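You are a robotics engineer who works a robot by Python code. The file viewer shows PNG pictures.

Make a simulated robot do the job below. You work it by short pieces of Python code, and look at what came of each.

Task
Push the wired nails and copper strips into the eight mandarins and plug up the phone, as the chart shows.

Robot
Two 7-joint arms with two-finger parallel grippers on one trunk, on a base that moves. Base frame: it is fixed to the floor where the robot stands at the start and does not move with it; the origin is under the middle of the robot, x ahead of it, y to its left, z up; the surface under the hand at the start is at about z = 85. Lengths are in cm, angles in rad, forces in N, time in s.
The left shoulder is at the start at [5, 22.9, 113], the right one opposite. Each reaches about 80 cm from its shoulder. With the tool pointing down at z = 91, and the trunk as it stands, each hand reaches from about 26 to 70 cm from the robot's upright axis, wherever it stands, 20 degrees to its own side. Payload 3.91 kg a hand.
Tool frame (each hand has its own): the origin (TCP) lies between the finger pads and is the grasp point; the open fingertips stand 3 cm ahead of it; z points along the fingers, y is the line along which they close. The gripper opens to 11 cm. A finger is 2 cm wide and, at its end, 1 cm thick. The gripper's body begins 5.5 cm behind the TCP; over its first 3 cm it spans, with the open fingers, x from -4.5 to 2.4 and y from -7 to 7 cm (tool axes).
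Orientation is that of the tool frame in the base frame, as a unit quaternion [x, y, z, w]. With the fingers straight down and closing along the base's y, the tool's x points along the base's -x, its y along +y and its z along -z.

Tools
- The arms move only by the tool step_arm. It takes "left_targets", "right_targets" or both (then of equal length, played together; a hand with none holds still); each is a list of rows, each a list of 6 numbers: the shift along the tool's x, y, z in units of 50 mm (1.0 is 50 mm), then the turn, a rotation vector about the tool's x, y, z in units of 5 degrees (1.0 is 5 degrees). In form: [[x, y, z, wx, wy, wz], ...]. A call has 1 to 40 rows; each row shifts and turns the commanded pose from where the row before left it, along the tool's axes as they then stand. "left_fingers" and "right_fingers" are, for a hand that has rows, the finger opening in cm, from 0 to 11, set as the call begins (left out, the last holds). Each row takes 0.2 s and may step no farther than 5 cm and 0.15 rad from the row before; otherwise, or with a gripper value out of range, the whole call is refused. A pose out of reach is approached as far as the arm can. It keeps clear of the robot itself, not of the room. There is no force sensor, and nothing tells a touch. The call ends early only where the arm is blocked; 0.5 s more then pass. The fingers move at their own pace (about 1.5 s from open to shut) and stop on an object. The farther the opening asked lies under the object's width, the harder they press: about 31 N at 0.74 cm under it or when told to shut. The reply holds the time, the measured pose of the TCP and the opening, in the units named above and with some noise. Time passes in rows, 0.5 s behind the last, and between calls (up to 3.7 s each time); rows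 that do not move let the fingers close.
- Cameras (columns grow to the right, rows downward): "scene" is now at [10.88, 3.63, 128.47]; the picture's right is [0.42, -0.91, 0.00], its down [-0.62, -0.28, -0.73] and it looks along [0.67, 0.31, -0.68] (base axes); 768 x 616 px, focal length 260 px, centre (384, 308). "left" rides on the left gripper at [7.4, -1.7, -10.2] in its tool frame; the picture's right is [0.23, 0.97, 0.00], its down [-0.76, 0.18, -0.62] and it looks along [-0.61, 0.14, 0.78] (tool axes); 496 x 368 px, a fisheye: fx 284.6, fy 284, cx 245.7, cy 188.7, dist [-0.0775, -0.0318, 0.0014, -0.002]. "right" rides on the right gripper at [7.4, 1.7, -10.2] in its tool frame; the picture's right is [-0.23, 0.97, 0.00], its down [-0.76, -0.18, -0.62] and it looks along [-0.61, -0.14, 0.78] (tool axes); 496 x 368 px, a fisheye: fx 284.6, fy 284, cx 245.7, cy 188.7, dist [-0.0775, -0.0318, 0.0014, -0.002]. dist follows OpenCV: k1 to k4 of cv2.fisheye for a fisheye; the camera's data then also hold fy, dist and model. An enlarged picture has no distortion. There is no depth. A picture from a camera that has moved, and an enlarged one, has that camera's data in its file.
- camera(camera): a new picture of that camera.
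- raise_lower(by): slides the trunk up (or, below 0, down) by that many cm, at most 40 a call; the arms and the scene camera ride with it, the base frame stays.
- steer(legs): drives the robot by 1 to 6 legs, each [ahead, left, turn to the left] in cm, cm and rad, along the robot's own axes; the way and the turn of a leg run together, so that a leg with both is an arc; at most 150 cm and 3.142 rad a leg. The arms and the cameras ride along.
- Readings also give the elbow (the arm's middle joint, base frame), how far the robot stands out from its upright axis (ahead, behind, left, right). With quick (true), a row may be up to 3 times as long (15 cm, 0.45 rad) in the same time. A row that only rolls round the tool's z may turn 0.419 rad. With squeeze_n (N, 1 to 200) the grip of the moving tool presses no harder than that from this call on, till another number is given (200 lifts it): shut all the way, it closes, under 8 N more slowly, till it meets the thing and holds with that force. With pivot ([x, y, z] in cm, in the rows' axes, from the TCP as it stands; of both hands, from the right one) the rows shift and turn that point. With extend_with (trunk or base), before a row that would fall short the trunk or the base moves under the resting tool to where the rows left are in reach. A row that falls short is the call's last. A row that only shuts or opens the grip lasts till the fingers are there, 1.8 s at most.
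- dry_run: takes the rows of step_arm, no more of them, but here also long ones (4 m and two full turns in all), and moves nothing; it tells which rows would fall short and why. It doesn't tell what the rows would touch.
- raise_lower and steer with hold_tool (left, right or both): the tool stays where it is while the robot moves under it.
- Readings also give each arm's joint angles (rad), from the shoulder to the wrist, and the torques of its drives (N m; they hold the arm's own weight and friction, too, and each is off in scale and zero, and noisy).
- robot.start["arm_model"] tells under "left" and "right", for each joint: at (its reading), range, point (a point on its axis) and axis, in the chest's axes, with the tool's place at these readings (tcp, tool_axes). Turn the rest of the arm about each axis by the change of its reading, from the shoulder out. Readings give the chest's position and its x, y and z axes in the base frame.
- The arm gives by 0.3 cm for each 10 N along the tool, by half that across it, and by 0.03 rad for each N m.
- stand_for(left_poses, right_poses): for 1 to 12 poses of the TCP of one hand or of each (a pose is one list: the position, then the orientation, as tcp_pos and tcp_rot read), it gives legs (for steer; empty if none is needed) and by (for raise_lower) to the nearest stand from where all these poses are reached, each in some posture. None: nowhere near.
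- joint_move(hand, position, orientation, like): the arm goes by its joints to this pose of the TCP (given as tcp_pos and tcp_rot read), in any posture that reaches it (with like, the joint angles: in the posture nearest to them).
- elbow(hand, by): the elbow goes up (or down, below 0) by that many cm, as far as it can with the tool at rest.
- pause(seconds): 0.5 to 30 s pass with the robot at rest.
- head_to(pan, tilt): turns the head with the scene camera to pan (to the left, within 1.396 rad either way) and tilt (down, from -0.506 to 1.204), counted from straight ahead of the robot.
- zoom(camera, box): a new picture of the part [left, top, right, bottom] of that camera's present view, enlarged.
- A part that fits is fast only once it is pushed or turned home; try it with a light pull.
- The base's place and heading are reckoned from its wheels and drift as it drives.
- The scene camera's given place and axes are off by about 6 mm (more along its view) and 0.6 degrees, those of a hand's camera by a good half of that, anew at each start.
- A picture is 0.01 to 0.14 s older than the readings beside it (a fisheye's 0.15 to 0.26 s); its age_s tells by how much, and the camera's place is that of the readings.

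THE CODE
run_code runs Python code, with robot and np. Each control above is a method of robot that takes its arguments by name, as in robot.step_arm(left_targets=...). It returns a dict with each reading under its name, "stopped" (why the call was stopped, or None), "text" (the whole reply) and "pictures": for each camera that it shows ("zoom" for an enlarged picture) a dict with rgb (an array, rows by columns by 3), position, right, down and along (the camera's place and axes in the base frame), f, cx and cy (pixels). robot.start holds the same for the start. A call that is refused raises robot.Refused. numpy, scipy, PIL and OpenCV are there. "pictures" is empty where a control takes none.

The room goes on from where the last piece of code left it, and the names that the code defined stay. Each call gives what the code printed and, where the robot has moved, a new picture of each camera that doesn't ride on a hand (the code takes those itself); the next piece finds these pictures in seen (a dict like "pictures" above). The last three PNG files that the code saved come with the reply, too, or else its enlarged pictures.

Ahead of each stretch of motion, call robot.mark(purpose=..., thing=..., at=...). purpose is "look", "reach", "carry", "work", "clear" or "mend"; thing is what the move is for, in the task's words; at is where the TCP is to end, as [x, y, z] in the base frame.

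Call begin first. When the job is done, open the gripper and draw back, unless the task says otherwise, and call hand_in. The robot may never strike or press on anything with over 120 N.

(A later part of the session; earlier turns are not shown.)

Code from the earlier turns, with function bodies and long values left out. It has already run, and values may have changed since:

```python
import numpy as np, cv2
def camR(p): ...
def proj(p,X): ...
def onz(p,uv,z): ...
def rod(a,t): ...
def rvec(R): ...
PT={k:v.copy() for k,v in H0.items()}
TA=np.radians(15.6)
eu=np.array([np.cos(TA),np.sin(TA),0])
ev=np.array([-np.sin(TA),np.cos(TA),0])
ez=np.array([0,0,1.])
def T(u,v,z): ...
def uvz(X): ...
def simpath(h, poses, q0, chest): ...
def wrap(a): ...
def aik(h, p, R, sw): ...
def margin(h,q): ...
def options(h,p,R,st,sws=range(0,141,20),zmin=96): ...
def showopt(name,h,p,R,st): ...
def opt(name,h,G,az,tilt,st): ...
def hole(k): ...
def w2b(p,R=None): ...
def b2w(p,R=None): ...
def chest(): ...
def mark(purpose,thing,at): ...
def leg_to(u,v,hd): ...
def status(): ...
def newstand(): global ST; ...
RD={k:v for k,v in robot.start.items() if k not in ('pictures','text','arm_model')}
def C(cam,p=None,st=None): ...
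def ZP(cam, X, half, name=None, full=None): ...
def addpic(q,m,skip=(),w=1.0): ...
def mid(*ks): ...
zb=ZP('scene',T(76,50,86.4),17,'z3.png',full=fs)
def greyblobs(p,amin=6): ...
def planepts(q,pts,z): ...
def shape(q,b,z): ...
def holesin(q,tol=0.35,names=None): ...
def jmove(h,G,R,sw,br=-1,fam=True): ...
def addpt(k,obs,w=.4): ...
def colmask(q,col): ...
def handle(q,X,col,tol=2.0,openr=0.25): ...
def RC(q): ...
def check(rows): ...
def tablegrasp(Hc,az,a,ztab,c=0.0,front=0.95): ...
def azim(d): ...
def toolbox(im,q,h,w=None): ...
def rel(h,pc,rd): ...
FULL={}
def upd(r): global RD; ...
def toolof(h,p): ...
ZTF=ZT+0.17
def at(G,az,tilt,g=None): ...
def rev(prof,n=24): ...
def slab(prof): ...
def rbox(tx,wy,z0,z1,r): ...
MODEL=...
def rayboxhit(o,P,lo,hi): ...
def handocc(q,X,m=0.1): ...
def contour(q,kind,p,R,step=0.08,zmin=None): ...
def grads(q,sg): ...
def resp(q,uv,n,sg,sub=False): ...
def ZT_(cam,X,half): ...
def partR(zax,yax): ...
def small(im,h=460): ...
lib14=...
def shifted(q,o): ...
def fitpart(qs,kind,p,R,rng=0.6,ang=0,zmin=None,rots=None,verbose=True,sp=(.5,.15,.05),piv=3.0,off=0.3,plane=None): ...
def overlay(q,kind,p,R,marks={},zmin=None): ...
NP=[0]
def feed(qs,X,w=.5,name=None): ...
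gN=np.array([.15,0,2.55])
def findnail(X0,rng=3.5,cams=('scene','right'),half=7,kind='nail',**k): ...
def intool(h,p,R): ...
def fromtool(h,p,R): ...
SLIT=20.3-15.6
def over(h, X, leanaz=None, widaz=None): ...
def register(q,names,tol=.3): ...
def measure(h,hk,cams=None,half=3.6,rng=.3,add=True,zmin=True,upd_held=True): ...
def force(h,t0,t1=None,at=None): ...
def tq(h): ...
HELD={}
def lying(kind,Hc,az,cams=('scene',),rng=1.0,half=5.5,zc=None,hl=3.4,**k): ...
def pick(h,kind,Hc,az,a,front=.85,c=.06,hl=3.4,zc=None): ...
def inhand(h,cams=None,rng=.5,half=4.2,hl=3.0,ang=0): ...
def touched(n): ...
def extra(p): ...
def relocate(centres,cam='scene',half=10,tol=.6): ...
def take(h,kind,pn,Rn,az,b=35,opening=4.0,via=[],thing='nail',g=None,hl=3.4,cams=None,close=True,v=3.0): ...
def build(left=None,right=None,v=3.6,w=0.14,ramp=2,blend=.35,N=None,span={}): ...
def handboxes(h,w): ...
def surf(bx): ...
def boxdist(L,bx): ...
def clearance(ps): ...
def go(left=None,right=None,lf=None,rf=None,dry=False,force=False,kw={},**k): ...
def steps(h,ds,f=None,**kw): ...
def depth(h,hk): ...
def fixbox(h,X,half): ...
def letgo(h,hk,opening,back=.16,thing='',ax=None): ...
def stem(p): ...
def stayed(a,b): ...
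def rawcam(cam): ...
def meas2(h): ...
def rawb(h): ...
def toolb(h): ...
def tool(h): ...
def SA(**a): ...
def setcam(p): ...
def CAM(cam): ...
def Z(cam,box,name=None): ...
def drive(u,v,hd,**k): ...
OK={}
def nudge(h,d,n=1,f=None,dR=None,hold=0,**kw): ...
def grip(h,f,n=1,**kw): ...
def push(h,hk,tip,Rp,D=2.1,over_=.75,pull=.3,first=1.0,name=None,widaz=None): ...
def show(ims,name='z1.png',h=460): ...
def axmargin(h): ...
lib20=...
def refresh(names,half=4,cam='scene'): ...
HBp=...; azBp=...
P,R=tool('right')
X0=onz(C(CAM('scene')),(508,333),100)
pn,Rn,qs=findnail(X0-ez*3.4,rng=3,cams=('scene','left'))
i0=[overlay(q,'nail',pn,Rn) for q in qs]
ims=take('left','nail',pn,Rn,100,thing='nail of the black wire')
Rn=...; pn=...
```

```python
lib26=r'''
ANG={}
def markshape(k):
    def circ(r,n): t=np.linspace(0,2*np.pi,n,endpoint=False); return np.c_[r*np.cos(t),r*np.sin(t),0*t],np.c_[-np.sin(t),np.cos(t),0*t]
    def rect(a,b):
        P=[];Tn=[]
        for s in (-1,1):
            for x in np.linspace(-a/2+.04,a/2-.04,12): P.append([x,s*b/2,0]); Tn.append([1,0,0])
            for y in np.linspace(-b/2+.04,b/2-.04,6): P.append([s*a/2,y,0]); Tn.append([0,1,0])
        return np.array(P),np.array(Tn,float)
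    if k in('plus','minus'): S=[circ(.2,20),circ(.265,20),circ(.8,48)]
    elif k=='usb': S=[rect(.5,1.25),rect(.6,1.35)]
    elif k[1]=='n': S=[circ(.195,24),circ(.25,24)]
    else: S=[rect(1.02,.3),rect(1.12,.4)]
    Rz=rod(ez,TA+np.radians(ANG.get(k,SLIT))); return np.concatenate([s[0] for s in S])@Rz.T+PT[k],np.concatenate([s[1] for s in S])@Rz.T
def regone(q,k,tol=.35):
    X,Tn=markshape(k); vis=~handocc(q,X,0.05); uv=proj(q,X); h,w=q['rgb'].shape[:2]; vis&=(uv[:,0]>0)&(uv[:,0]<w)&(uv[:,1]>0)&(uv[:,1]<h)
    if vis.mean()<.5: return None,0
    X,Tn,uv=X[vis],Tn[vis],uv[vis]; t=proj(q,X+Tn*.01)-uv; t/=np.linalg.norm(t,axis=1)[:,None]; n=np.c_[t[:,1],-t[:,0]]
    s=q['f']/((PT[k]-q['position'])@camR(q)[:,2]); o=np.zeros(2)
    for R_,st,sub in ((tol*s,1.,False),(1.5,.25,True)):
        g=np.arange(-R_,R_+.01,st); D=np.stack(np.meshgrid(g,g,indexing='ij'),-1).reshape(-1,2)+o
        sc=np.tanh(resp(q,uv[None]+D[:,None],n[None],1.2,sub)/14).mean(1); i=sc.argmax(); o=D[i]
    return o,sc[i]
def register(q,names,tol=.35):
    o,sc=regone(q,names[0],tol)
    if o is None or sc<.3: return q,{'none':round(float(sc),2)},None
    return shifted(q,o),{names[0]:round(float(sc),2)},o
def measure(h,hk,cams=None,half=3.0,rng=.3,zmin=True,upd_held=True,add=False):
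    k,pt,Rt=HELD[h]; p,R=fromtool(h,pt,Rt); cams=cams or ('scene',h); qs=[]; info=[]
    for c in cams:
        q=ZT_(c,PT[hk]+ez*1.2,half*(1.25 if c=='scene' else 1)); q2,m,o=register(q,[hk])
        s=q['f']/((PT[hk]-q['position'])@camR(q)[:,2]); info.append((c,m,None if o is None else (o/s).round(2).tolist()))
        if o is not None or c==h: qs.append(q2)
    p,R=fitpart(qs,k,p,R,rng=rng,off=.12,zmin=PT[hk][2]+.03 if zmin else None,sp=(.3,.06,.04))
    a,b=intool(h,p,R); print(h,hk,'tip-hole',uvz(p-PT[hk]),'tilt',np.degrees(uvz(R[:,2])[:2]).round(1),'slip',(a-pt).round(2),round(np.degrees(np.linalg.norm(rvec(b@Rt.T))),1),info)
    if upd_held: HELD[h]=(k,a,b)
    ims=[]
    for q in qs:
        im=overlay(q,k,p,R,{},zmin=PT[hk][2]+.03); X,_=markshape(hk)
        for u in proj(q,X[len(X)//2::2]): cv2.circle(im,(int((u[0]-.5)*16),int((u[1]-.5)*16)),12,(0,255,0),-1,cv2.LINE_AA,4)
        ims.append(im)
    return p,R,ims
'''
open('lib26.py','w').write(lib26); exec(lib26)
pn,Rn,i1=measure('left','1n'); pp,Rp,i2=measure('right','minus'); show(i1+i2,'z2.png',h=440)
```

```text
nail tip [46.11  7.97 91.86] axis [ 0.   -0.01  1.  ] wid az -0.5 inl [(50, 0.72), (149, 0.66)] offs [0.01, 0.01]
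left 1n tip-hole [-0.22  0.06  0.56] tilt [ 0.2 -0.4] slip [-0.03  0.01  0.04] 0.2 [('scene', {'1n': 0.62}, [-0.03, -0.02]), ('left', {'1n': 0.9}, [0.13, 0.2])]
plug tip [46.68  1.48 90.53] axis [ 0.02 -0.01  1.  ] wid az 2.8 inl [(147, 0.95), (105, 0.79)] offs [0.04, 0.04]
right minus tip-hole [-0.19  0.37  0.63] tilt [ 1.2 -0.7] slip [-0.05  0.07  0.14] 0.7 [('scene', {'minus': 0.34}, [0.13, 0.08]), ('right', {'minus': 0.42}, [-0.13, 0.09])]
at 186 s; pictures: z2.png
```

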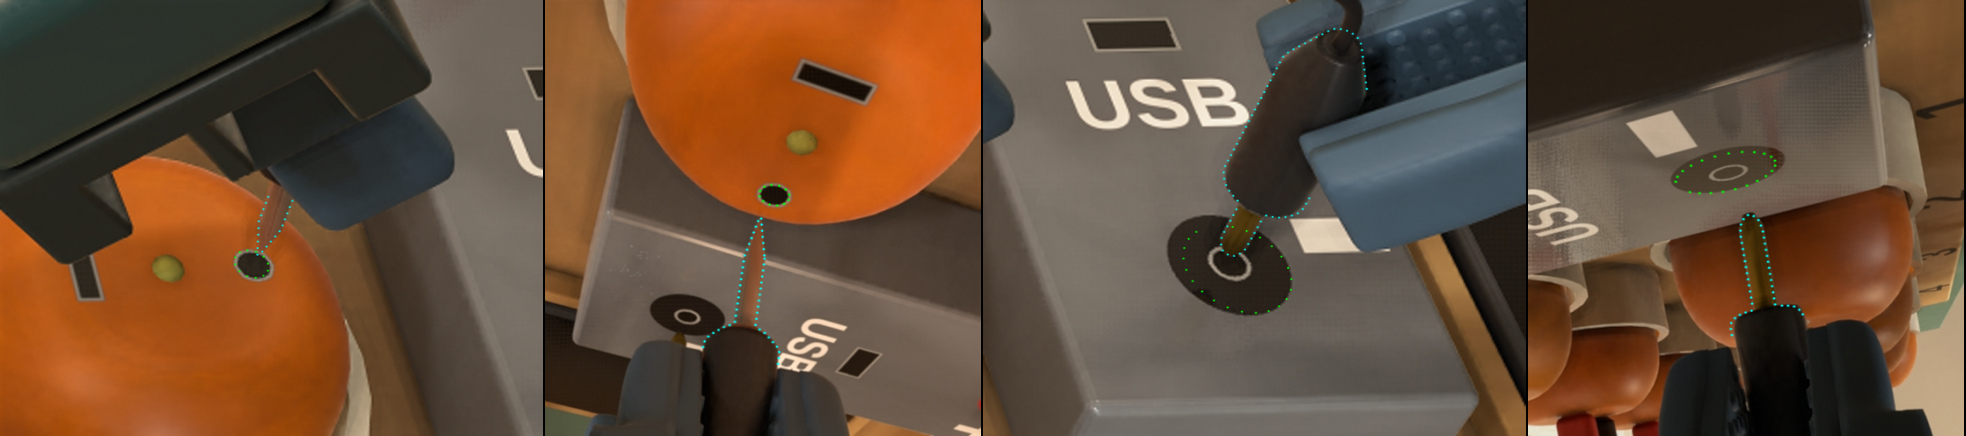

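```python
def patch(q,X,r=1.2,s=200,ang=None):
    g=np.arange(-r,r,1/s); Rz=rod(ez,TA+np.radians(SLIT)); A,B=np.meshgrid(-g,-g,indexing='ij'); P=np.stack([A,B,0*A],-1)@Rz.T+X
    uv=proj(q,P).astype(np.float32); im=cv2.remap(np.ascontiguousarray(q['rgb']),uv[...,0]-.5,uv[...,1]-.5,cv2.INTER_CUBIC)
    for t in np.arange(-1,1.01,.1):
        c=int((r+t)*s); L=12 if abs(t*2-round(t*2))<.01 else 5; im[int(r*s)-L:int(r*s)+L,c]=(0,255,0); im[c,int(r*s)-L:int(r*s)+L]=(0,255,0)
    return im
show([patch(ZP('scene',PT[k],2.6),PT[k]) for k in ('minus','usb','2n','2s')],h=480)
```

```text
at 186 s; pictures: z1.png
```

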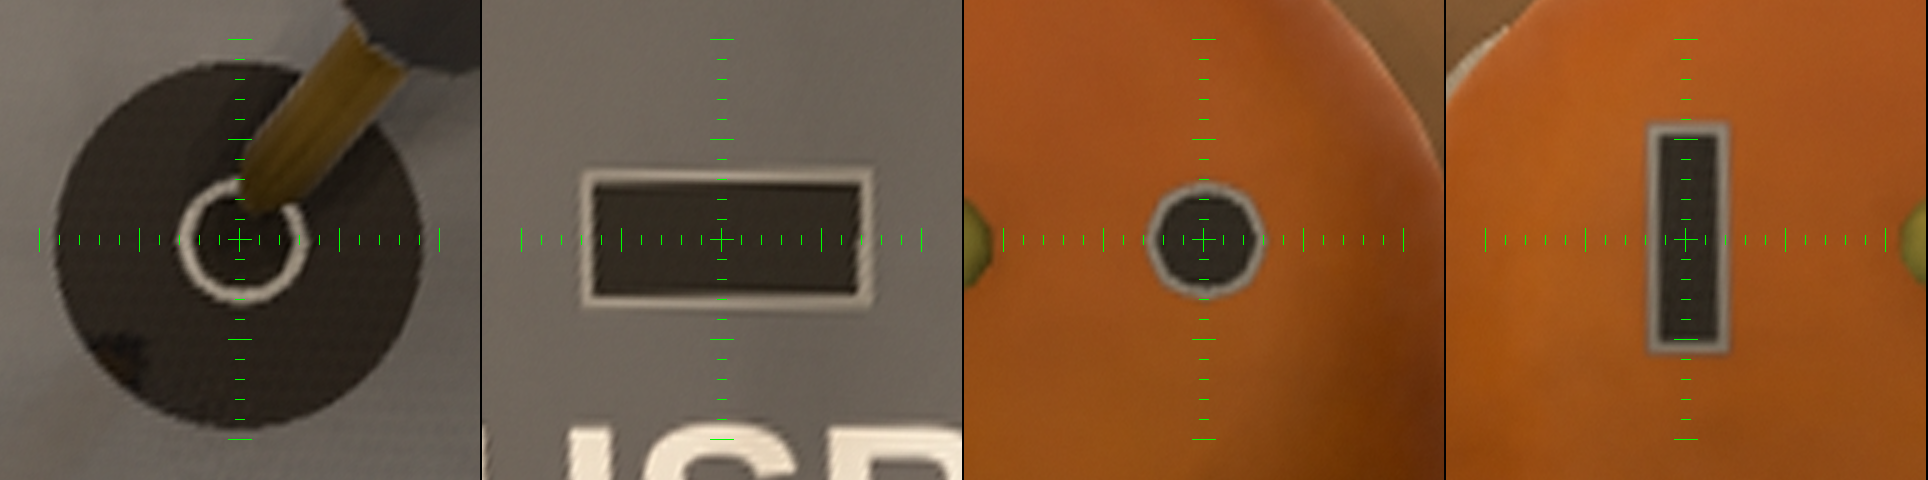

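```python
lib26=lib26.replace("S=[circ(.2,20),circ(.265,20),circ(.8,48)]","S=[circ(.255,20),circ(.32,20),circ(.92,48)]").replace("S=[rect(.5,1.25),rect(.6,1.35)]","S=[rect(.56,1.34),rect(.70,1.46)]").replace("S=[circ(.195,24),circ(.25,24)]","S=[circ(.235,24),circ(.295,24)]").replace("S=[rect(1.02,.3),rect(1.12,.4)]","S=[rect(1.04,.28),rect(1.16,.41)]")
open('lib26.py','w').write(lib26); exec(lib26)
pn,Rn,i1=measure('left','1n'); pp,Rp,i2=measure('right','minus'); show(i1+i2,'z2.png',h=440)
```

```text
nail tip [46.1   8.01 91.89] axis [ 0.   -0.01  1.  ] wid az -0.4 inl [(50, 0.7), (150, 0.67)] offs [0.01, 0.01]
left 1n tip-hole [-0.22  0.1   0.58] tilt [ 0.3 -0.5] slip [ 0.02  0.   -0.04] 0.1 [('scene', {'1n': 0.9}, [0.01, -0.0]), ('left', {'1n': 0.95}, [0.12, 0.2])]
plug tip [46.66  1.36 90.55] axis [ 0.01 -0.01  1.  ] wid az 2.9 inl [(143, 0.95), (104, 0.81)] offs [0.01, 0.01]
right minus tip-hole [-0.2   0.25  0.65] tilt [ 0.8 -0.4] slip [ 0.05  0.02 -0.11] 0.5 [('scene', {'minus': 0.76}, [0.0, 0.01]), ('right', {'minus': 0.57}, [-0.1, 0.05])]
at 186 s; pictures: z2.png
```

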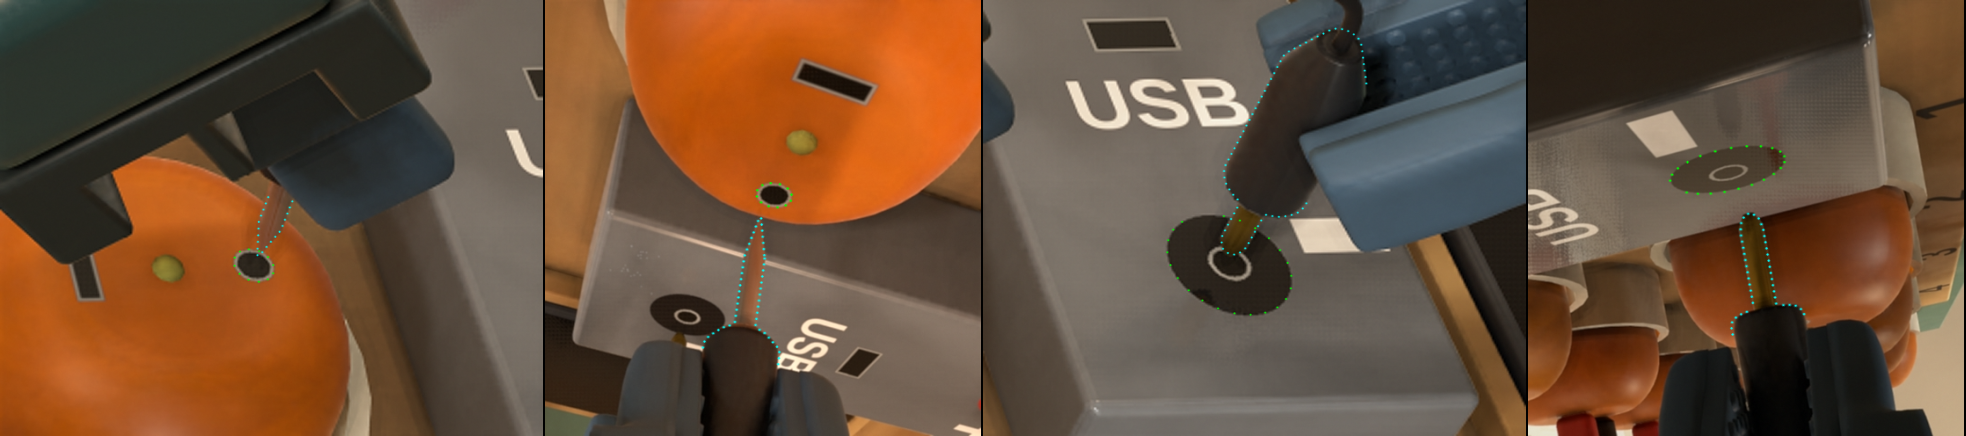

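```python
ims=push('left','1n',pn,Rn,name='push nail of the black wire into fruit 1')
if OK['left']:
    P,R=letgo('left','1n',2.4,back=.28,thing='nail in fruit 1')
    pp,Rp,i2=measure('right','minus')
    i3=push('right','minus',pp,Rp,D=1.55,first=.7,pull=.2,name='push black plug into minus'); show(i3,'z2.png',h=360)
show(ims,h=360)
```

```text
left 1n by arm [-0.03  0.03 -1.01] F [ 0.13 -0.62 -0.41] turned [0. 0. 0.]
  asked [ 0.    0.   -1.85] got [ 0.07 -0.16 -1.26] w 1.05
   left 1n by arm [ 0.01 -0.11 -2.28] F [-0.51  1.71 -9.75]
  asked [0.   0.   1.05] got [0.03 0.11 0.43] w 1.05
   left 1n by arm [ 0.01 -0.01 -1.86] F [-0.58 -0.6   1.06]
fruit shift against the hand 0.044 cm
at 189 s; pictures: scene, z1.png
```

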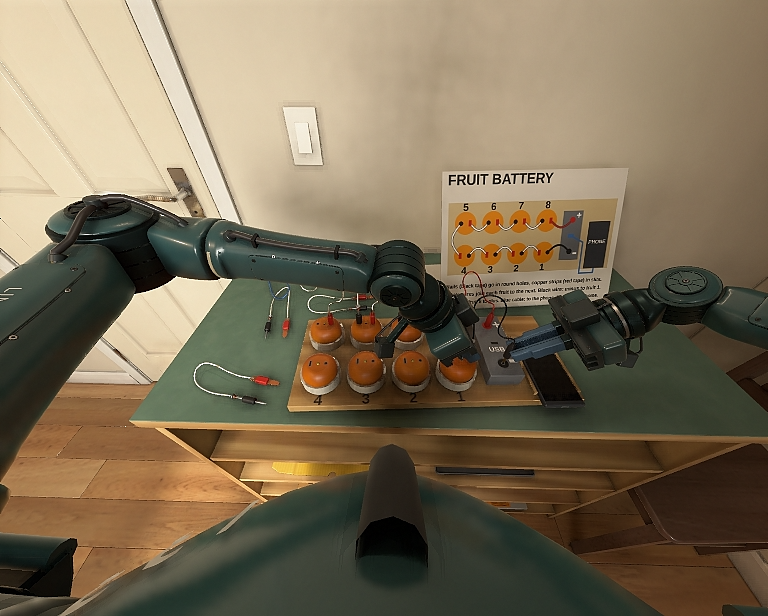

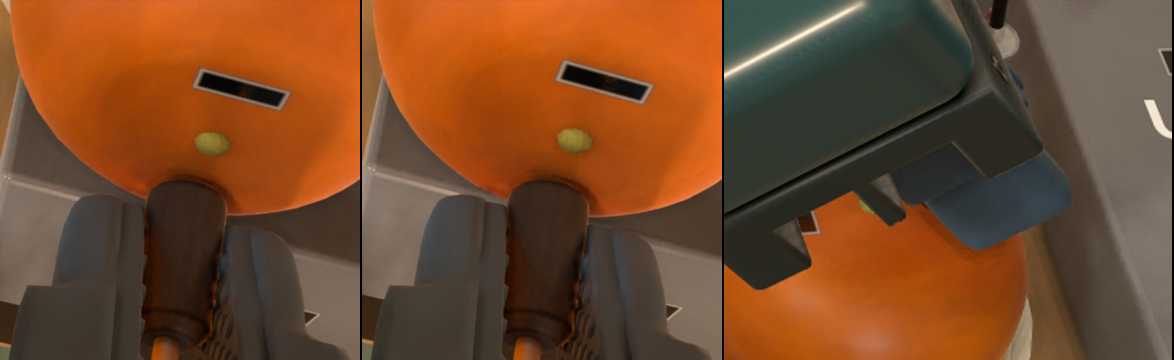

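```python
P,R=letgo('left','1n',2.4,back=.3,thing='nail in fruit 1')
pp,Rp,i2=measure('right','minus')
i3=push('right','minus',pp,Rp,D=1.55,first=.7,pull=.2,name='push black plug into minus'); show(i3,'z2.png',h=380)
H6,az6,i1=lying('strip',T(82,43.6,85.2),-8,half=6); print(uvz(H6),az6)
H3,az3,i2=lying('strip',T(67.9,29,85.2),-80,half=6); print(uvz(H3),az3); show(i1+i2,h=300)
```

```text
asked [ 0.   0.  -0.3] got [-0.03 -0.04 -0.29] w 1.05
left grip 2.35
plug tip [46.68  1.33 90.52] axis [ 0.02 -0.01  1.  ] wid az 3.0 inl [(143, 0.94), (106, 0.83)] offs [0.0, 0.0]
right minus tip-hole [-0.18  0.23  0.62] tilt [ 1.  -0.5] slip [ 0.06 -0.04 -0.01] 0.3 [('scene', {'minus': 0.79}, [0.0, 0.01]), ('right', {'minus': 0.71}, [-0.05, 0.1])]
   right minus by arm [-0.    0.02 -0.7 ] F [ 0.58  0.62 -3.73] turned [-0.5 -1.   0. ]
  asked [ 0.   0.  -1.6] got [-0.03 -0.07 -0.97] w 1.05
   right minus by arm [ 0.    0.04 -1.64] F [ -0.86  -0.35 -15.38]
  asked [0.   0.   0.95] got [0.04 0.01 0.06] w 1.05
   right minus by arm [ 0.04  0.   -1.61] F [-3.46 -3.28  4.82]
strip tip [86.08 42.56 85.34] axis [-0.93  0.38 -0.04] wid az 67.8 inl [(217, 0.24)] offs [0.0]
[82.93 43.84 85.21] -22.230789617573453
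strip tip [68.49 25.52 85.2 ] axis [-0.16  0.99  0.01] wid az 9.1 inl [(133, 0.82)] offs [0.0]
[67.95 28.88 85.23] -80.85805905826216
at 194 s; pictures: scene, z2.png, z1.png
```

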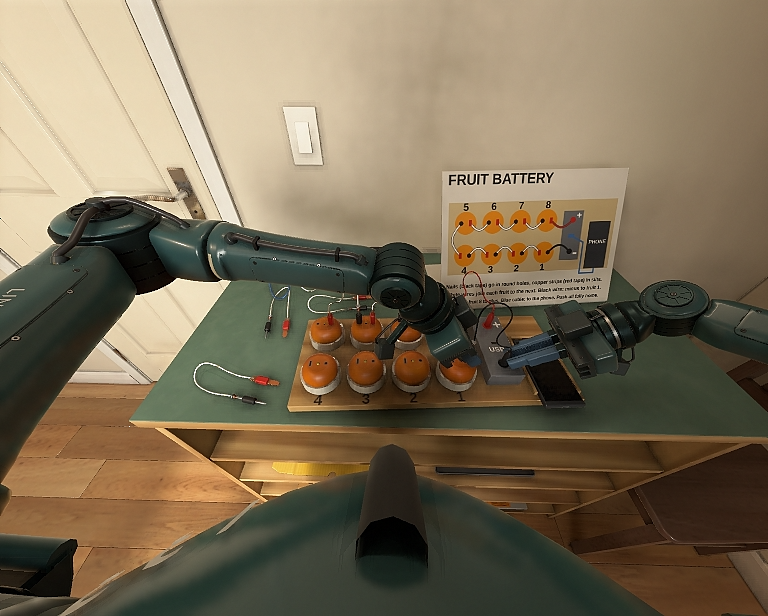

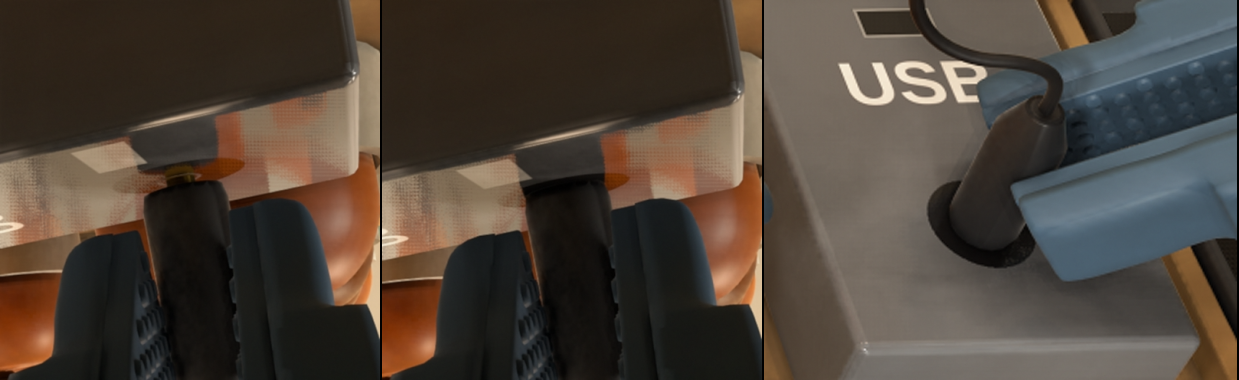

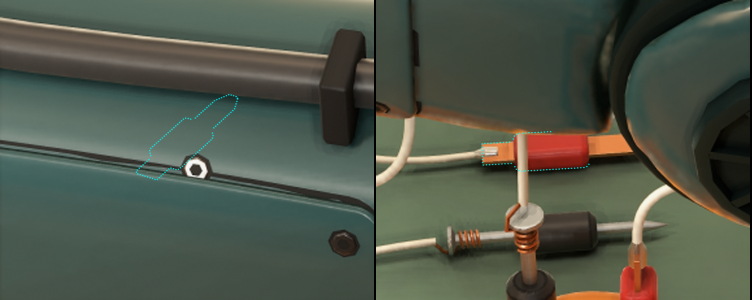

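```python
Pl,Rl=tool('left')
P,R=letgo('right','minus',2.6,back=.25,thing='black plug in minus')
zb2=C('scene',zb['raw'],1); X=onz(zb2,(565,249),85.25); az6=azim(onz(zb2,(600,210),85.25)-X); H6=X; print(uvz(H6),az6)
pg,Rg=tablegrasp(H6,az6,48,ZTF,c=.14,front=.85)
wl=[(Pl-Rl[:,2]*6,Rl),at(T(44,24,104),95,-28),at(T(46,39,107),70,-10),at(T(60,46,104),30,15),at(T(76,44.5,94),0,42),(pg+ez*2.3,Rg)]
wr=[(P-R[:,2]*5,R),at(T(46,-7,100),-95,-42,gN)]
mark('reach','copper strip of the white wire at the back left',pg)
ps=go(left=wl,right=wr,v=3.8,span={'right':(0,.4)},dry=True); Q,E,PP=simpath('left',ps['left'],RD['left_joint angles'],chest())
for i in list(range(0,len(Q),4))+[-1]: print(Q[i],E[i],uvz(PP[i,3]).round(0))
```

```text
asked [ 0.    0.   -0.25] got [-0.01  0.    0.  ] w 1.05
right grip 2.62
[82.28 43.85 85.25] -10.074218021560856
clear: hands 5.4 @ 0 {'left': (np.float64(0.5), '1n', 0), 'right': (np.float64(0.7), 'minus', 0)} of 25
DRY 25 rows: every row is in reach
[ 1.6   0.31 -1.67  1.91  1.38 -0.84  0.29] [0. 0.] [ 43.  51. 114.]
[ 1.76  0.63 -1.53  2.1   1.75 -1.07  0.04] [0. 0.] [ 39.  60. 118.]
[ 1.86  0.88 -1.45  2.01  2.04 -1.54 -0.55] [0. 0.] [ 33.  66. 119.]
[ 1.88  0.86 -1.49  1.8   1.83 -1.79 -1.23] [0. 0.] [ 33.  66. 120.]
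[ 1.83  0.8  -1.59  1.66  1.47 -1.62 -1.83] [0. 0.] [ 35.  64. 119.]
[ 1.62  0.74 -1.67  1.48  1.09 -1.06 -2.18] [0. 0.] [ 37.  63. 114.]
[ 1.43  0.58 -1.68  1.06  1.14 -0.59 -2.57] [0. 0.] [ 39.  59. 109.]
[ 1.43  0.58 -1.68  1.06  1.14 -0.59 -2.57] [0. 0.] [ 39.  59. 109.]
at 195 s; pictures: scene
```

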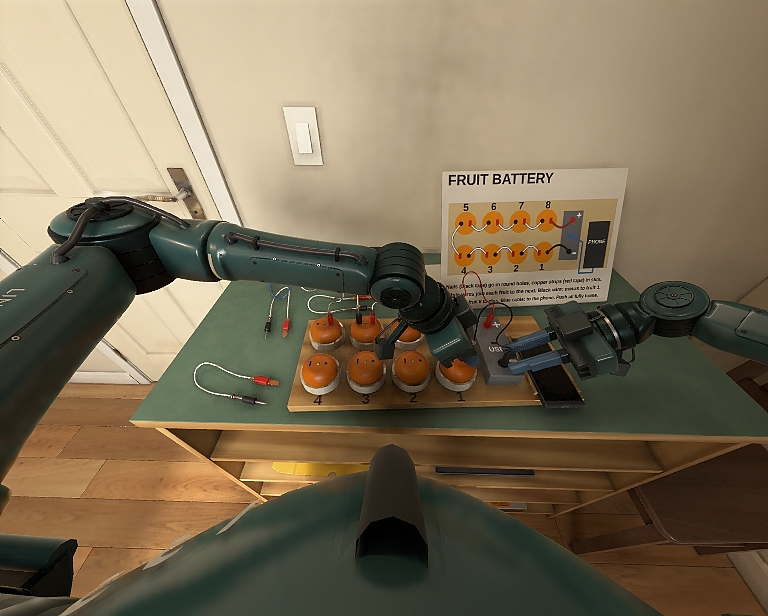

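```python
r=go(left=wl,right=wr,lf=2.8,v=3.8,span={'right':(0,.4)})
H6,az6,ims=lying('strip',H6,az6,cams=('scene','left'),rng=.7); print(uvz(H6),az6)
show(ims+[ZP('scene',T(50,15,95),22)])
```

```text
clear: hands 5.4 @ 0 {'left': (np.float64(0.5), '1n', 0), 'right': (np.float64(0.7), 'minus', 0)} of 25
left 25 rows; err [ 0.16 -0.13  0.01] 0.3 deg w 2.84 q [ 1.42  0.56 -1.66  1.03  1.13 -0.58 -2.59] elb [ 40.  58. 109.]
right 25 rows; err [ 0.05  0.01 -0.03] 0.24 deg w 2.62 q [ 1.65  1.48 -1.57  1.95  2.25 -1.28 -1.09] elb [ 17. -33. 114.]
strip tip [85.58 43.08 85.39] axis [-0.98  0.17 -0.01] wid az 79.9 inl [(129, 0.89), (257, 0.97)] offs [0.06, 0.06]
[82.23 43.67 85.35] -10.071754701870981
at 200 s; pictures: scene, z1.png
```

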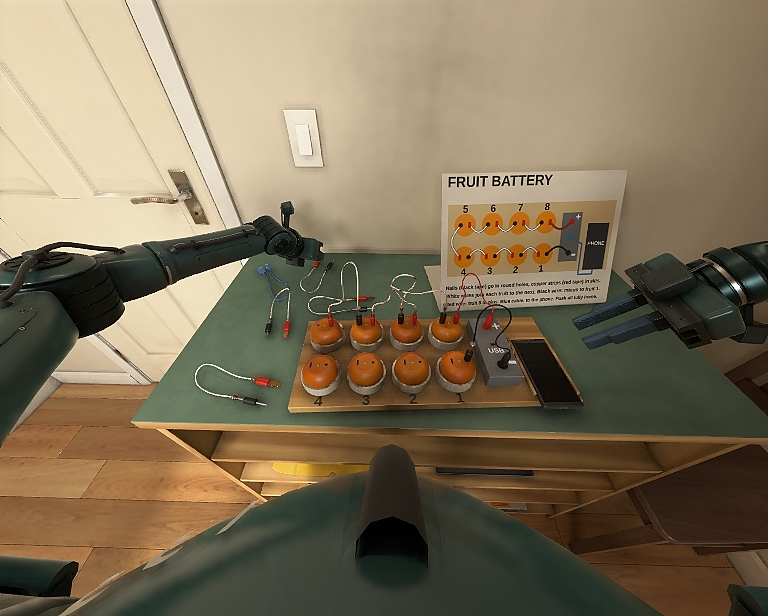

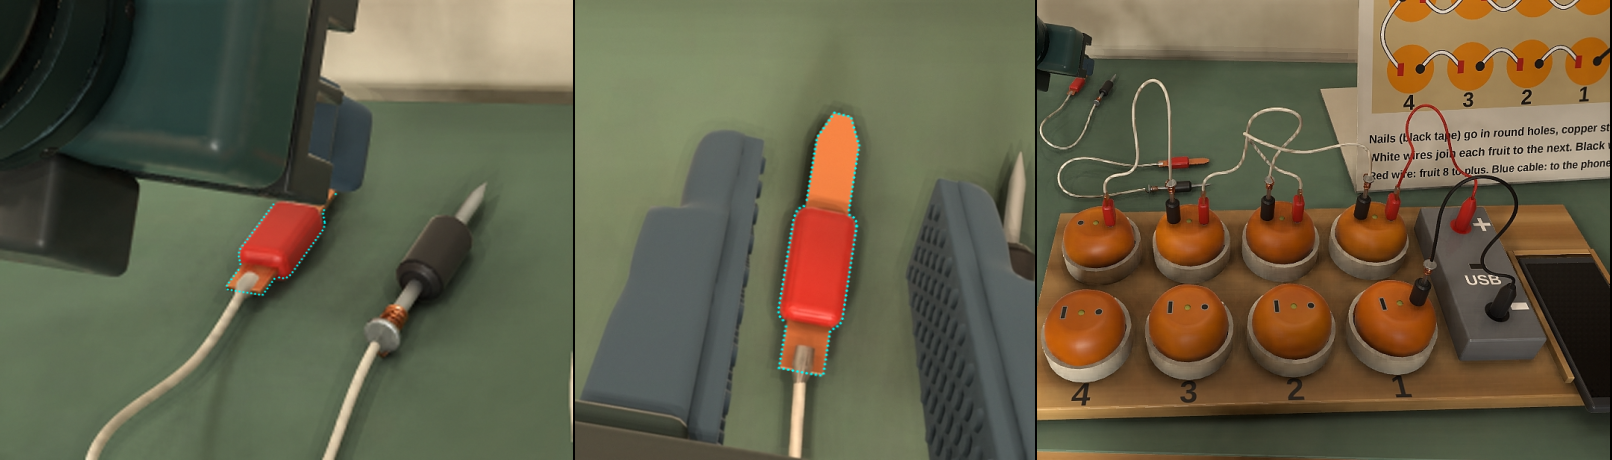

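```python
ims=pick('left','strip',H6,az6,48,opening=2.8)
P,R=tool('left')
if 1.05<RD['left_grip_width']<1.3:
    wl=[(P+ez*6-eu*.7,R),at(T(77,43,104),5,36),at(T(68,44,117),25,20),at(T(53,44,121),60,-8),at(T(44.5,37,121),88,-33),at(T(43.5,23.5,119.5),95,-42)]
    wr=[at(T(43,-3,108),-100,-38,gN),at(T(41.5,8,107),-112,-35,gN),at(T(41.5,15,102.5),-120,-35,gN)]
    mark('carry','white wire for fruits 1 and 2',wl[-1][0])
    r=go(left=wl,right=wr,rf=4.0,v=3.0,ramp=4,span={'right':(.4,1)})
    if r is not None: ims+=inhand('left')
show(ims,h=360)
```

```text
clear: hands 51.3 @ 0 {'left': (np.float64(0.1), 'table', 4), 'right': (np.float64(8.9), 'minus', 0)} of 5
left 5 rows; err [0.07 0.03 0.05] 0.21 deg w 2.84 q [ 1.38  0.55 -1.66  1.01  1.11 -0.54 -2.57] elb [ 40.  58. 108.]
F [ 1.65 -0.9  -1.5 ]
left grip 1.21
corner over table 0.21 margin [0.26 1.59]
clear: hands 11.1 @ 29 {'left': (np.float64(0.5), 'table', 0), 'right': (np.float64(8.1), '1n', 27)} of 30
left 30 rows; err [ 0.06 -0.05  0.11] 0.2 deg w 1.21 q [ 2.22  0.81 -1.57  1.94  2.38 -1.13 -0.29] elb [ 31.  65. 127.]
right 30 rows; err [ 0.06 -0.07  0.02] 0.21 deg w 4.06 q [ 1.88  0.91 -1.58  2.44  1.57 -1.05  0.56] elb [ 32. -26. 119.]
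strip tip [ 43.66  23.31 116.44] axis [-0.01 -0.01  1.  ] wid az -175.6 inl [(190, 0.82), (120, 0.92)] offs [0.02, 0.02]
left in hand [1.82 0.11 5.55] slip [ 0.09  0.12 -0.1 ] 1.3 b 42.7
  margin [0.23 1.59]
at 210 s; pictures: scene, z1.png
```

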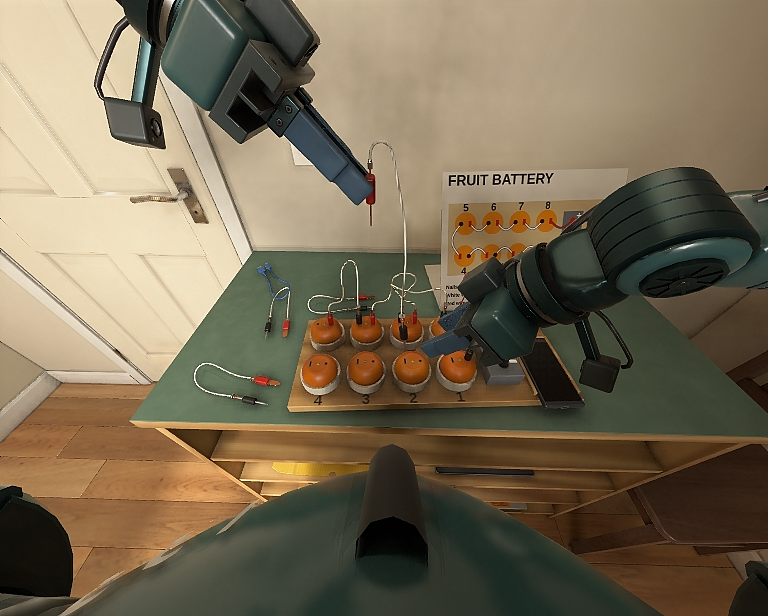

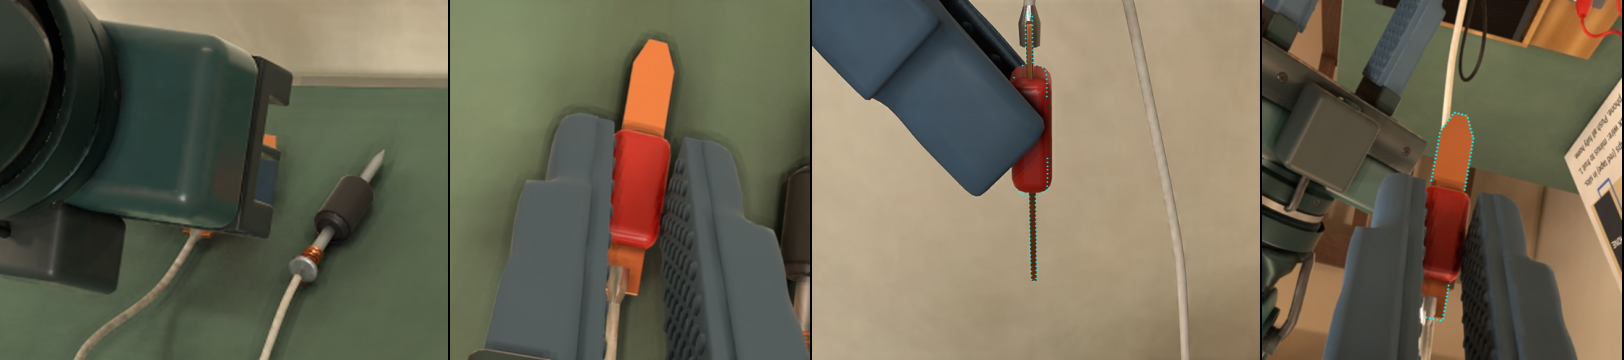

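```python
MODEL['strip'][1]=rbox(.8,1.3,2.2,4.6,.2)
FULL.clear(); X0=onz(C(CAM('scene')),(403,333),99.5); print(uvz(X0))
pn,Rn,qs=findnail(X0-ez*3.4,rng=2.2,cams=('scene','right'))
i0=[overlay(q,'nail',pn,Rn) for q in qs]; show(i0,h=400)
```

```text
[44.52 19.19 99.5 ]
nail tip [44.43 20.55 96.71] axis [-0.04 -0.01  1.  ] wid az 0.0 inl [(232, 0.45), (282, 0.8)] offs [0.0, 0.0]
at 212 s; pictures: z1.png
```

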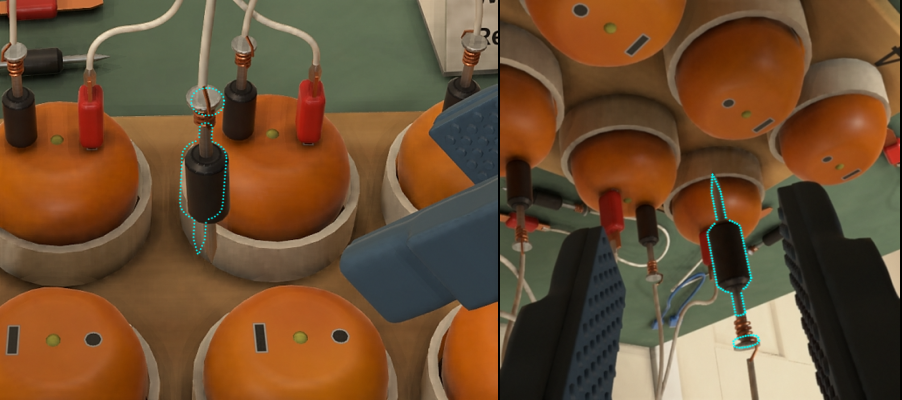

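```python
qs=[ZT_('scene',pn+ez*3,5),ZT_('right',pn+ez*3,4.5)]
pn,Rn=fitpart(qs,'nail',pn,partR(ez,eu),rng=.9,ang=4,off=.25)
show([overlay(q,'nail',pn,Rn) for q in qs],h=460)
```

```text
nail tip [44.11 20.12 96.82] axis [0.01 0.07 1.  ] wid az -0.3 inl [(242, 0.91), (288, 0.88)] offs [0.05, 0.05]
at 212 s; pictures: z1.png
```

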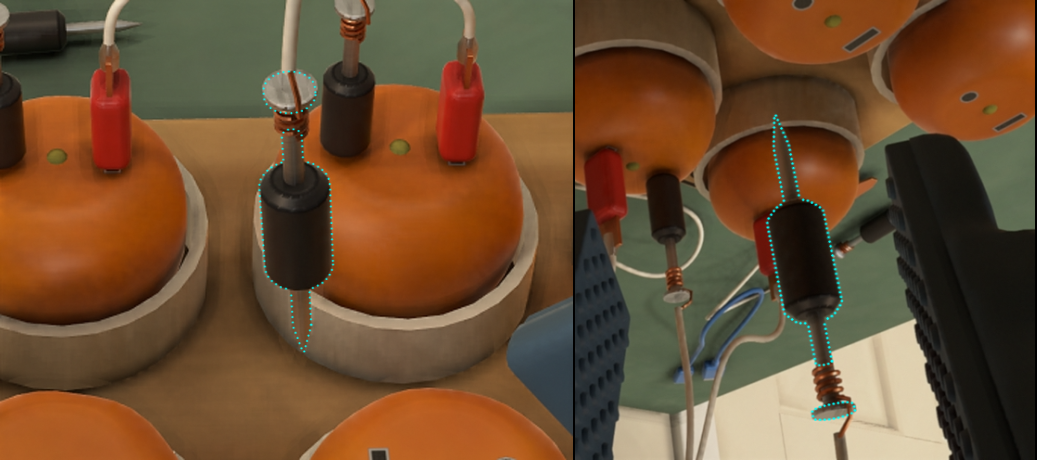

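```python
def findnail(X0,rng=3.0,cams=('scene','right'),half=7,kind='nail',**k):
    qs=[ZT_(c,X0+ez*3,half if c=='scene' else half*.85) for c in cams]
    p,R=fitpart(qs,kind,X0,partR(ez,eu),rng=rng,off=.3,verbose=False,**k)
    qs=[ZT_(c,p+ez*3,5 if c=='scene' else 4.5) for c in cams]
    p,R=fitpart(qs,kind,p,partR(ez,eu),rng=.9,ang=4,off=.25); return p,R,qs
lib20=lib20.replace("rng=.7,off=.2,sp=(.4,.06,.1))","rng=.7,off=.2,sp=(.4,.06,.1),ang=3)").replace("inhand(h,cams=cams)","inhand(h,cams=cams,ang=2.5)"); open('lib20.py','w').write(lib20); exec(lib20)
ims=take('right','nail',pn,Rn,-118,thing='nail of the white wire for fruit 2'); show(ims,h=360)
if 'right' in HELD:
    o=refresh(['1s']); sl=SLIT
    if '1s' in o: PT['1s'],sl=o['1s']; ANG['1s']=sl
    tl_=over('left',PT['1s']+ez*.7,widaz=sl); tr_=over('right',T(38.5,5,99.5),leanaz=-92)
    wl=[(tl_[0]+ez*14+ev*4-eu*1,tl_[1]),(tl_[0]+ez*2,tl_[1]),tl_]; wr=[over('right',T(40.5,13,100),leanaz=-105),tr_]
    mark('carry','copper strip into fruit 1',tl_[0])
    r=go(left=wl,right=wr,v=2.8,ramp=3,span={'right':(0,.7)})
    if r is not None: ps,Rs,i1=measure('left','1s'); show(i1,'z2.png',h=420)
```

```text
clear: hands 7.5 @ 4 {'left': (np.float64(24.4), '6s', 0), 'right': (np.float64(7.7), '1n', 0)} of 5
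right 5 rows; err [-0.03  0.03  0.05] 0.06 deg w 4.06 q [ 1.83  0.66 -1.64  2.28  1.46 -1.03  0.62] elb [ 37. -20. 120.]
nail tip [44.16 20.5  96.82] axis [0.02 0.08 1.  ] wid az 1.0 inl [(86, 0.77), (288, 0.8)] offs [0.03, 0.02]
off [-0.28  0.09  0.24]
  asked [ 0.15  0.28 -0.04] got [ 0.14  0.29 -0.04] w 1.05
nail tip [44.19 20.37 96.9 ] axis [0.03 0.09 1.  ] wid az 0.9 inl [(65, 0.62), (138, 0.8)] offs [0.02, 0.02]
right in hand [ 2.22 -0.03  5.16] slip [ 0.05 -0.01 -0.12] 1.1 b 38.5
  margin [0.25 1.5 ]
1s moved [-0.04 -0.2   0.  ] ang 7.6
clear: hands 6.1 @ 3 {'left': (np.float64(1.7), '1n', 13), 'right': (np.float64(8.0), '1n', 6)} of 15
left 15 rows; err [-0.02 -0.04  0.02] 0.06 deg w 1.21 q [ 1.99  0.34 -2.07  2.    1.7  -0.37  0.17] elb [ 40.  52. 125.]
right 15 rows; err [ 0.    0.05 -0.01] 0.31 deg w 1.05 q [ 1.71  1.37 -1.45  2.36  2.13 -1.15 -0.57] elb [ 21. -33. 114.]
strip tip [45.93 10.14 92.06] axis [-0.02  0.02  1.  ] wid az -173.1 inl [(80, 0.7), (122, 0.71)] offs [0.02, 0.02]
left 1s tip-hole [-0.12 -0.16  0.76] tilt [-1.  1.] slip [-0.11 -0.13  0.05] 1.6 [('scene', {'1s': 0.88}, [-0.0, -0.01]), ('left', {'1s': 0.93}, [0.13, -0.11])]
at 218 s; pictures: scene, z1.png, z2.png
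```

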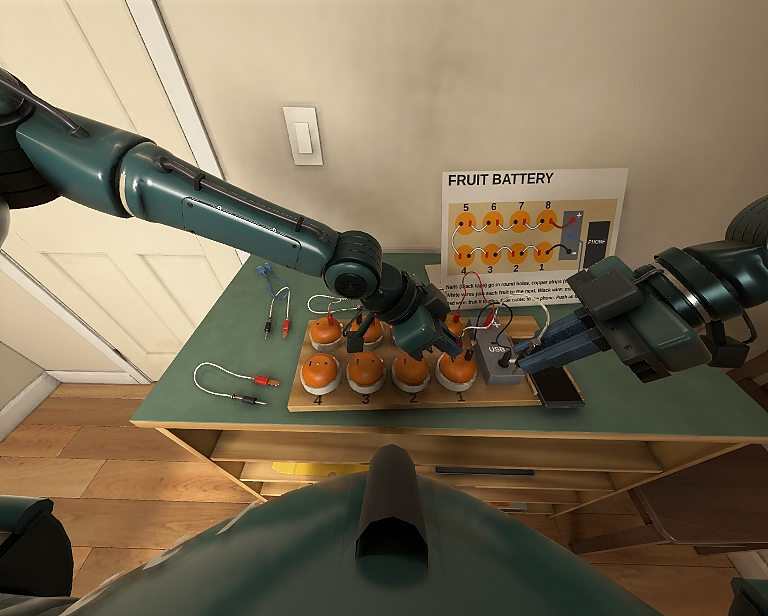

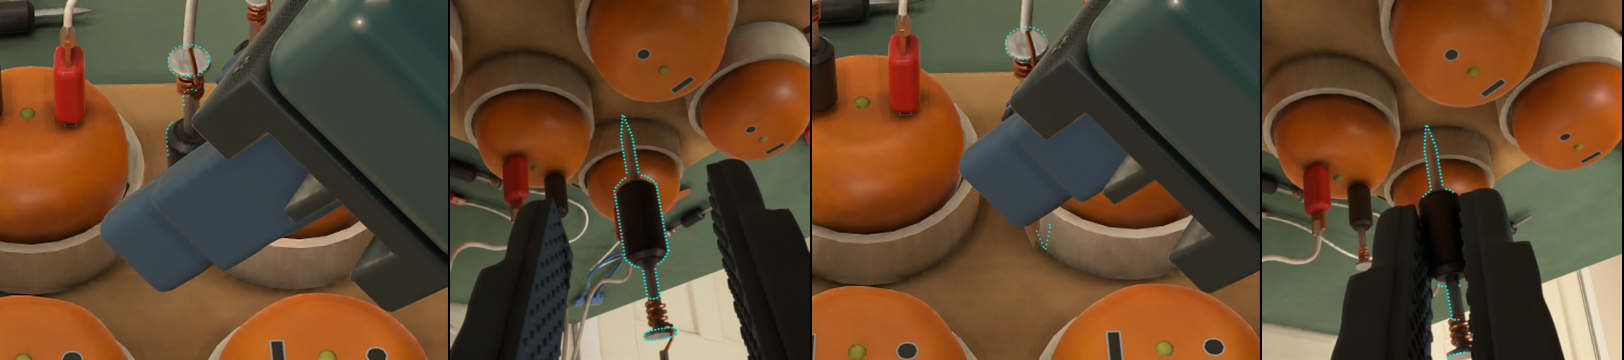

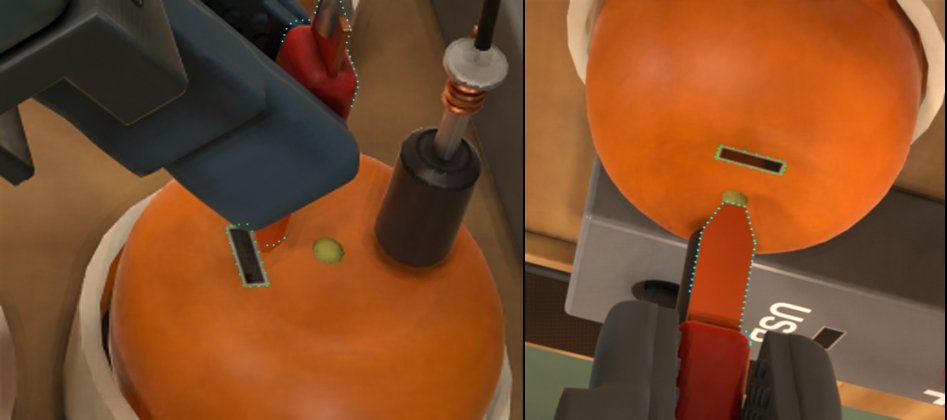

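```python
ims=push('left','1s',ps+ev*.03,Rs,name='push copper strip into fruit 1'); show(ims,h=360)
i2=inhand('right',ang=3); show(i2,'z2.png',h=360)
```

```text
left 1s by arm [ 0.01 -0.07 -1.01] F [ 0.6  -1.82 -1.74] turned [1. 1. 0.]
  asked [ 0.    0.   -1.85] got [-0.09  0.06 -1.14] w 1.21
   left 1s by arm [-0.02 -0.15 -2.12] F [  0.12  -0.96 -13.41]
  asked [0.   0.   1.05] got [0.02 0.   0.24] w 1.21
   left 1s by arm [-0.06 -0.05 -1.93] F [-0.02 -1.91 -0.31]
no stem
nail tip [38.6   5.09 99.64] axis [-0.07  0.01  1.  ] wid az 27.2 inl [(155, 0.79), (120, 0.62)] offs [0.03, 0.03]
right in hand [ 2.12 -0.12  5.05] slip [-0.1  -0.09 -0.12] 3.8 b 39.2
  margin [0.1  1.36]
at 221 s; pictures: scene, z1.png, z2.png
```

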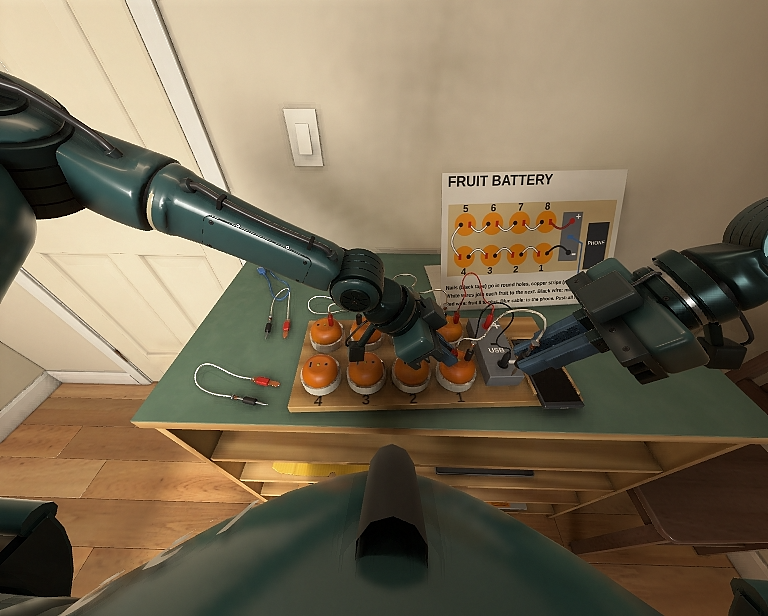

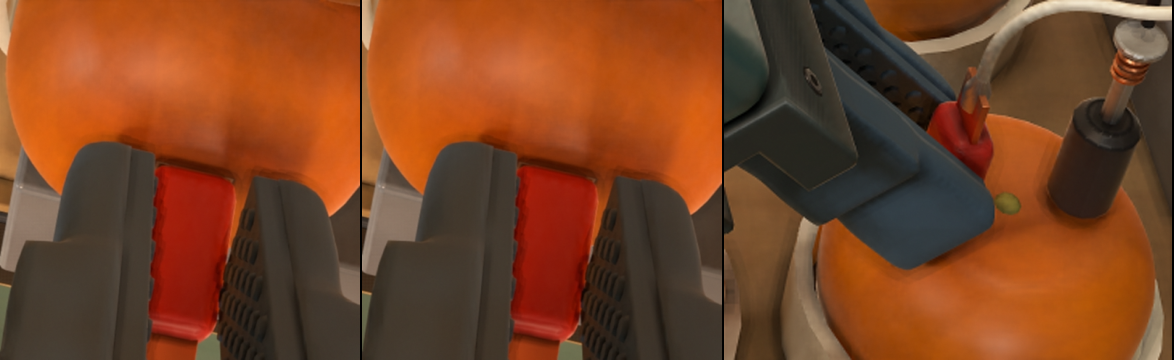

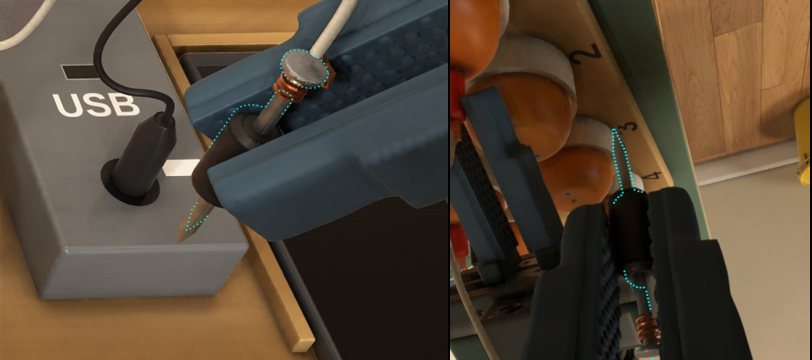

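```python
lib14=lib14.replace("pr=np.r_[[1/sp[0]**2]*3,[1/sp[1]**2]*2,1/sp[2]**2,","pr=np.r_[[1/sp[0]**2]*3,1/(sp[3] if len(sp)>3 else sp[1])**2,1/sp[1]**2,1/sp[2]**2,")
open('lib14.py','w').write(lib14); _np=NP; exec(lib14); NP=_np
lib27=r'''
def flat(h):
    k,pt,Rt=HELD[h]; c=pt+Rt[:,2]*3; z=Rt[:,2].copy(); z[1]=0; z/=np.linalg.norm(z)
    y=np.array([0,1.,0]) if k in('nail','plug') else (Rt[:,1])
    R=partR(z,y); return k,c-z*3,R
def inhand(h,cams=None,rng=.6,half=4.2,ang=4.5):
    k,pt,Rt=flat(h); p,R=fromtool(h,pt,Rt); qs=[ZT_(c,p+R[:,2]*2.4,half*(1.2 if c=='scene' else 1)) for c in (cams or ('scene',h))]
    y=tool(h)[1][:,1]
    p,R=fitpart(qs,k,p,R,rng=rng,off=.18,sp=(.3,.04,.05,.012),rots=[y*np.radians(a) for a in np.arange(-ang,ang+.1,1.5)]); a,b=intool(h,p,R)
    print(h,'in hand',a,'slip',a-pt,round(np.degrees(np.linalg.norm(rvec(b@Rt.T))),1),'b',round(np.degrees(np.arctan2(-b[0,2],-b[2,2])),1)); HELD[h]=(k,a,b); print('  margin',np.round(axmargin(h),2))
    return [overlay(q,k,p,R) for q in qs]
'''
open('lib27.py','w').write(lib27); exec(lib27)
lib20=lib20.replace("inhand(h,cams=cams,ang=2.5)","inhand(h,cams=cams)"); open('lib20.py','w').write(lib20); exec(lib20)
lib26=lib26.replace("k,pt,Rt=HELD[h]; p,R=fromtool(h,pt,Rt); cams","k,pt,Rt=flat(h); p,R=fromtool(h,pt,Rt); cams").replace("sp=(.3,.06,.04))","sp=(.3,.04,.04,.012),rots=[tool(h)[1][:,1]*np.radians(a) for a in (-3,-1.5,0,1.5,3)])"); open('lib26.py','w').write(lib26); _a=ANG; exec(lib26); ANG=_a
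i2=inhand('right'); show(i2,'z2.png',h=420)
```

```text
nail tip [38.47  5.3  99.38] axis [ 0.   -0.05  1.  ] wid az 178.1 inl [(162, 0.9), (136, 0.85)] offs [0.06, 0.07]
right in hand [2.12 0.02 5.38] slip [-0.01 -0.07  0.32] 3.7 b 35.5
  margin [0.38 1.55]
at 221 s; pictures: z2.png
```

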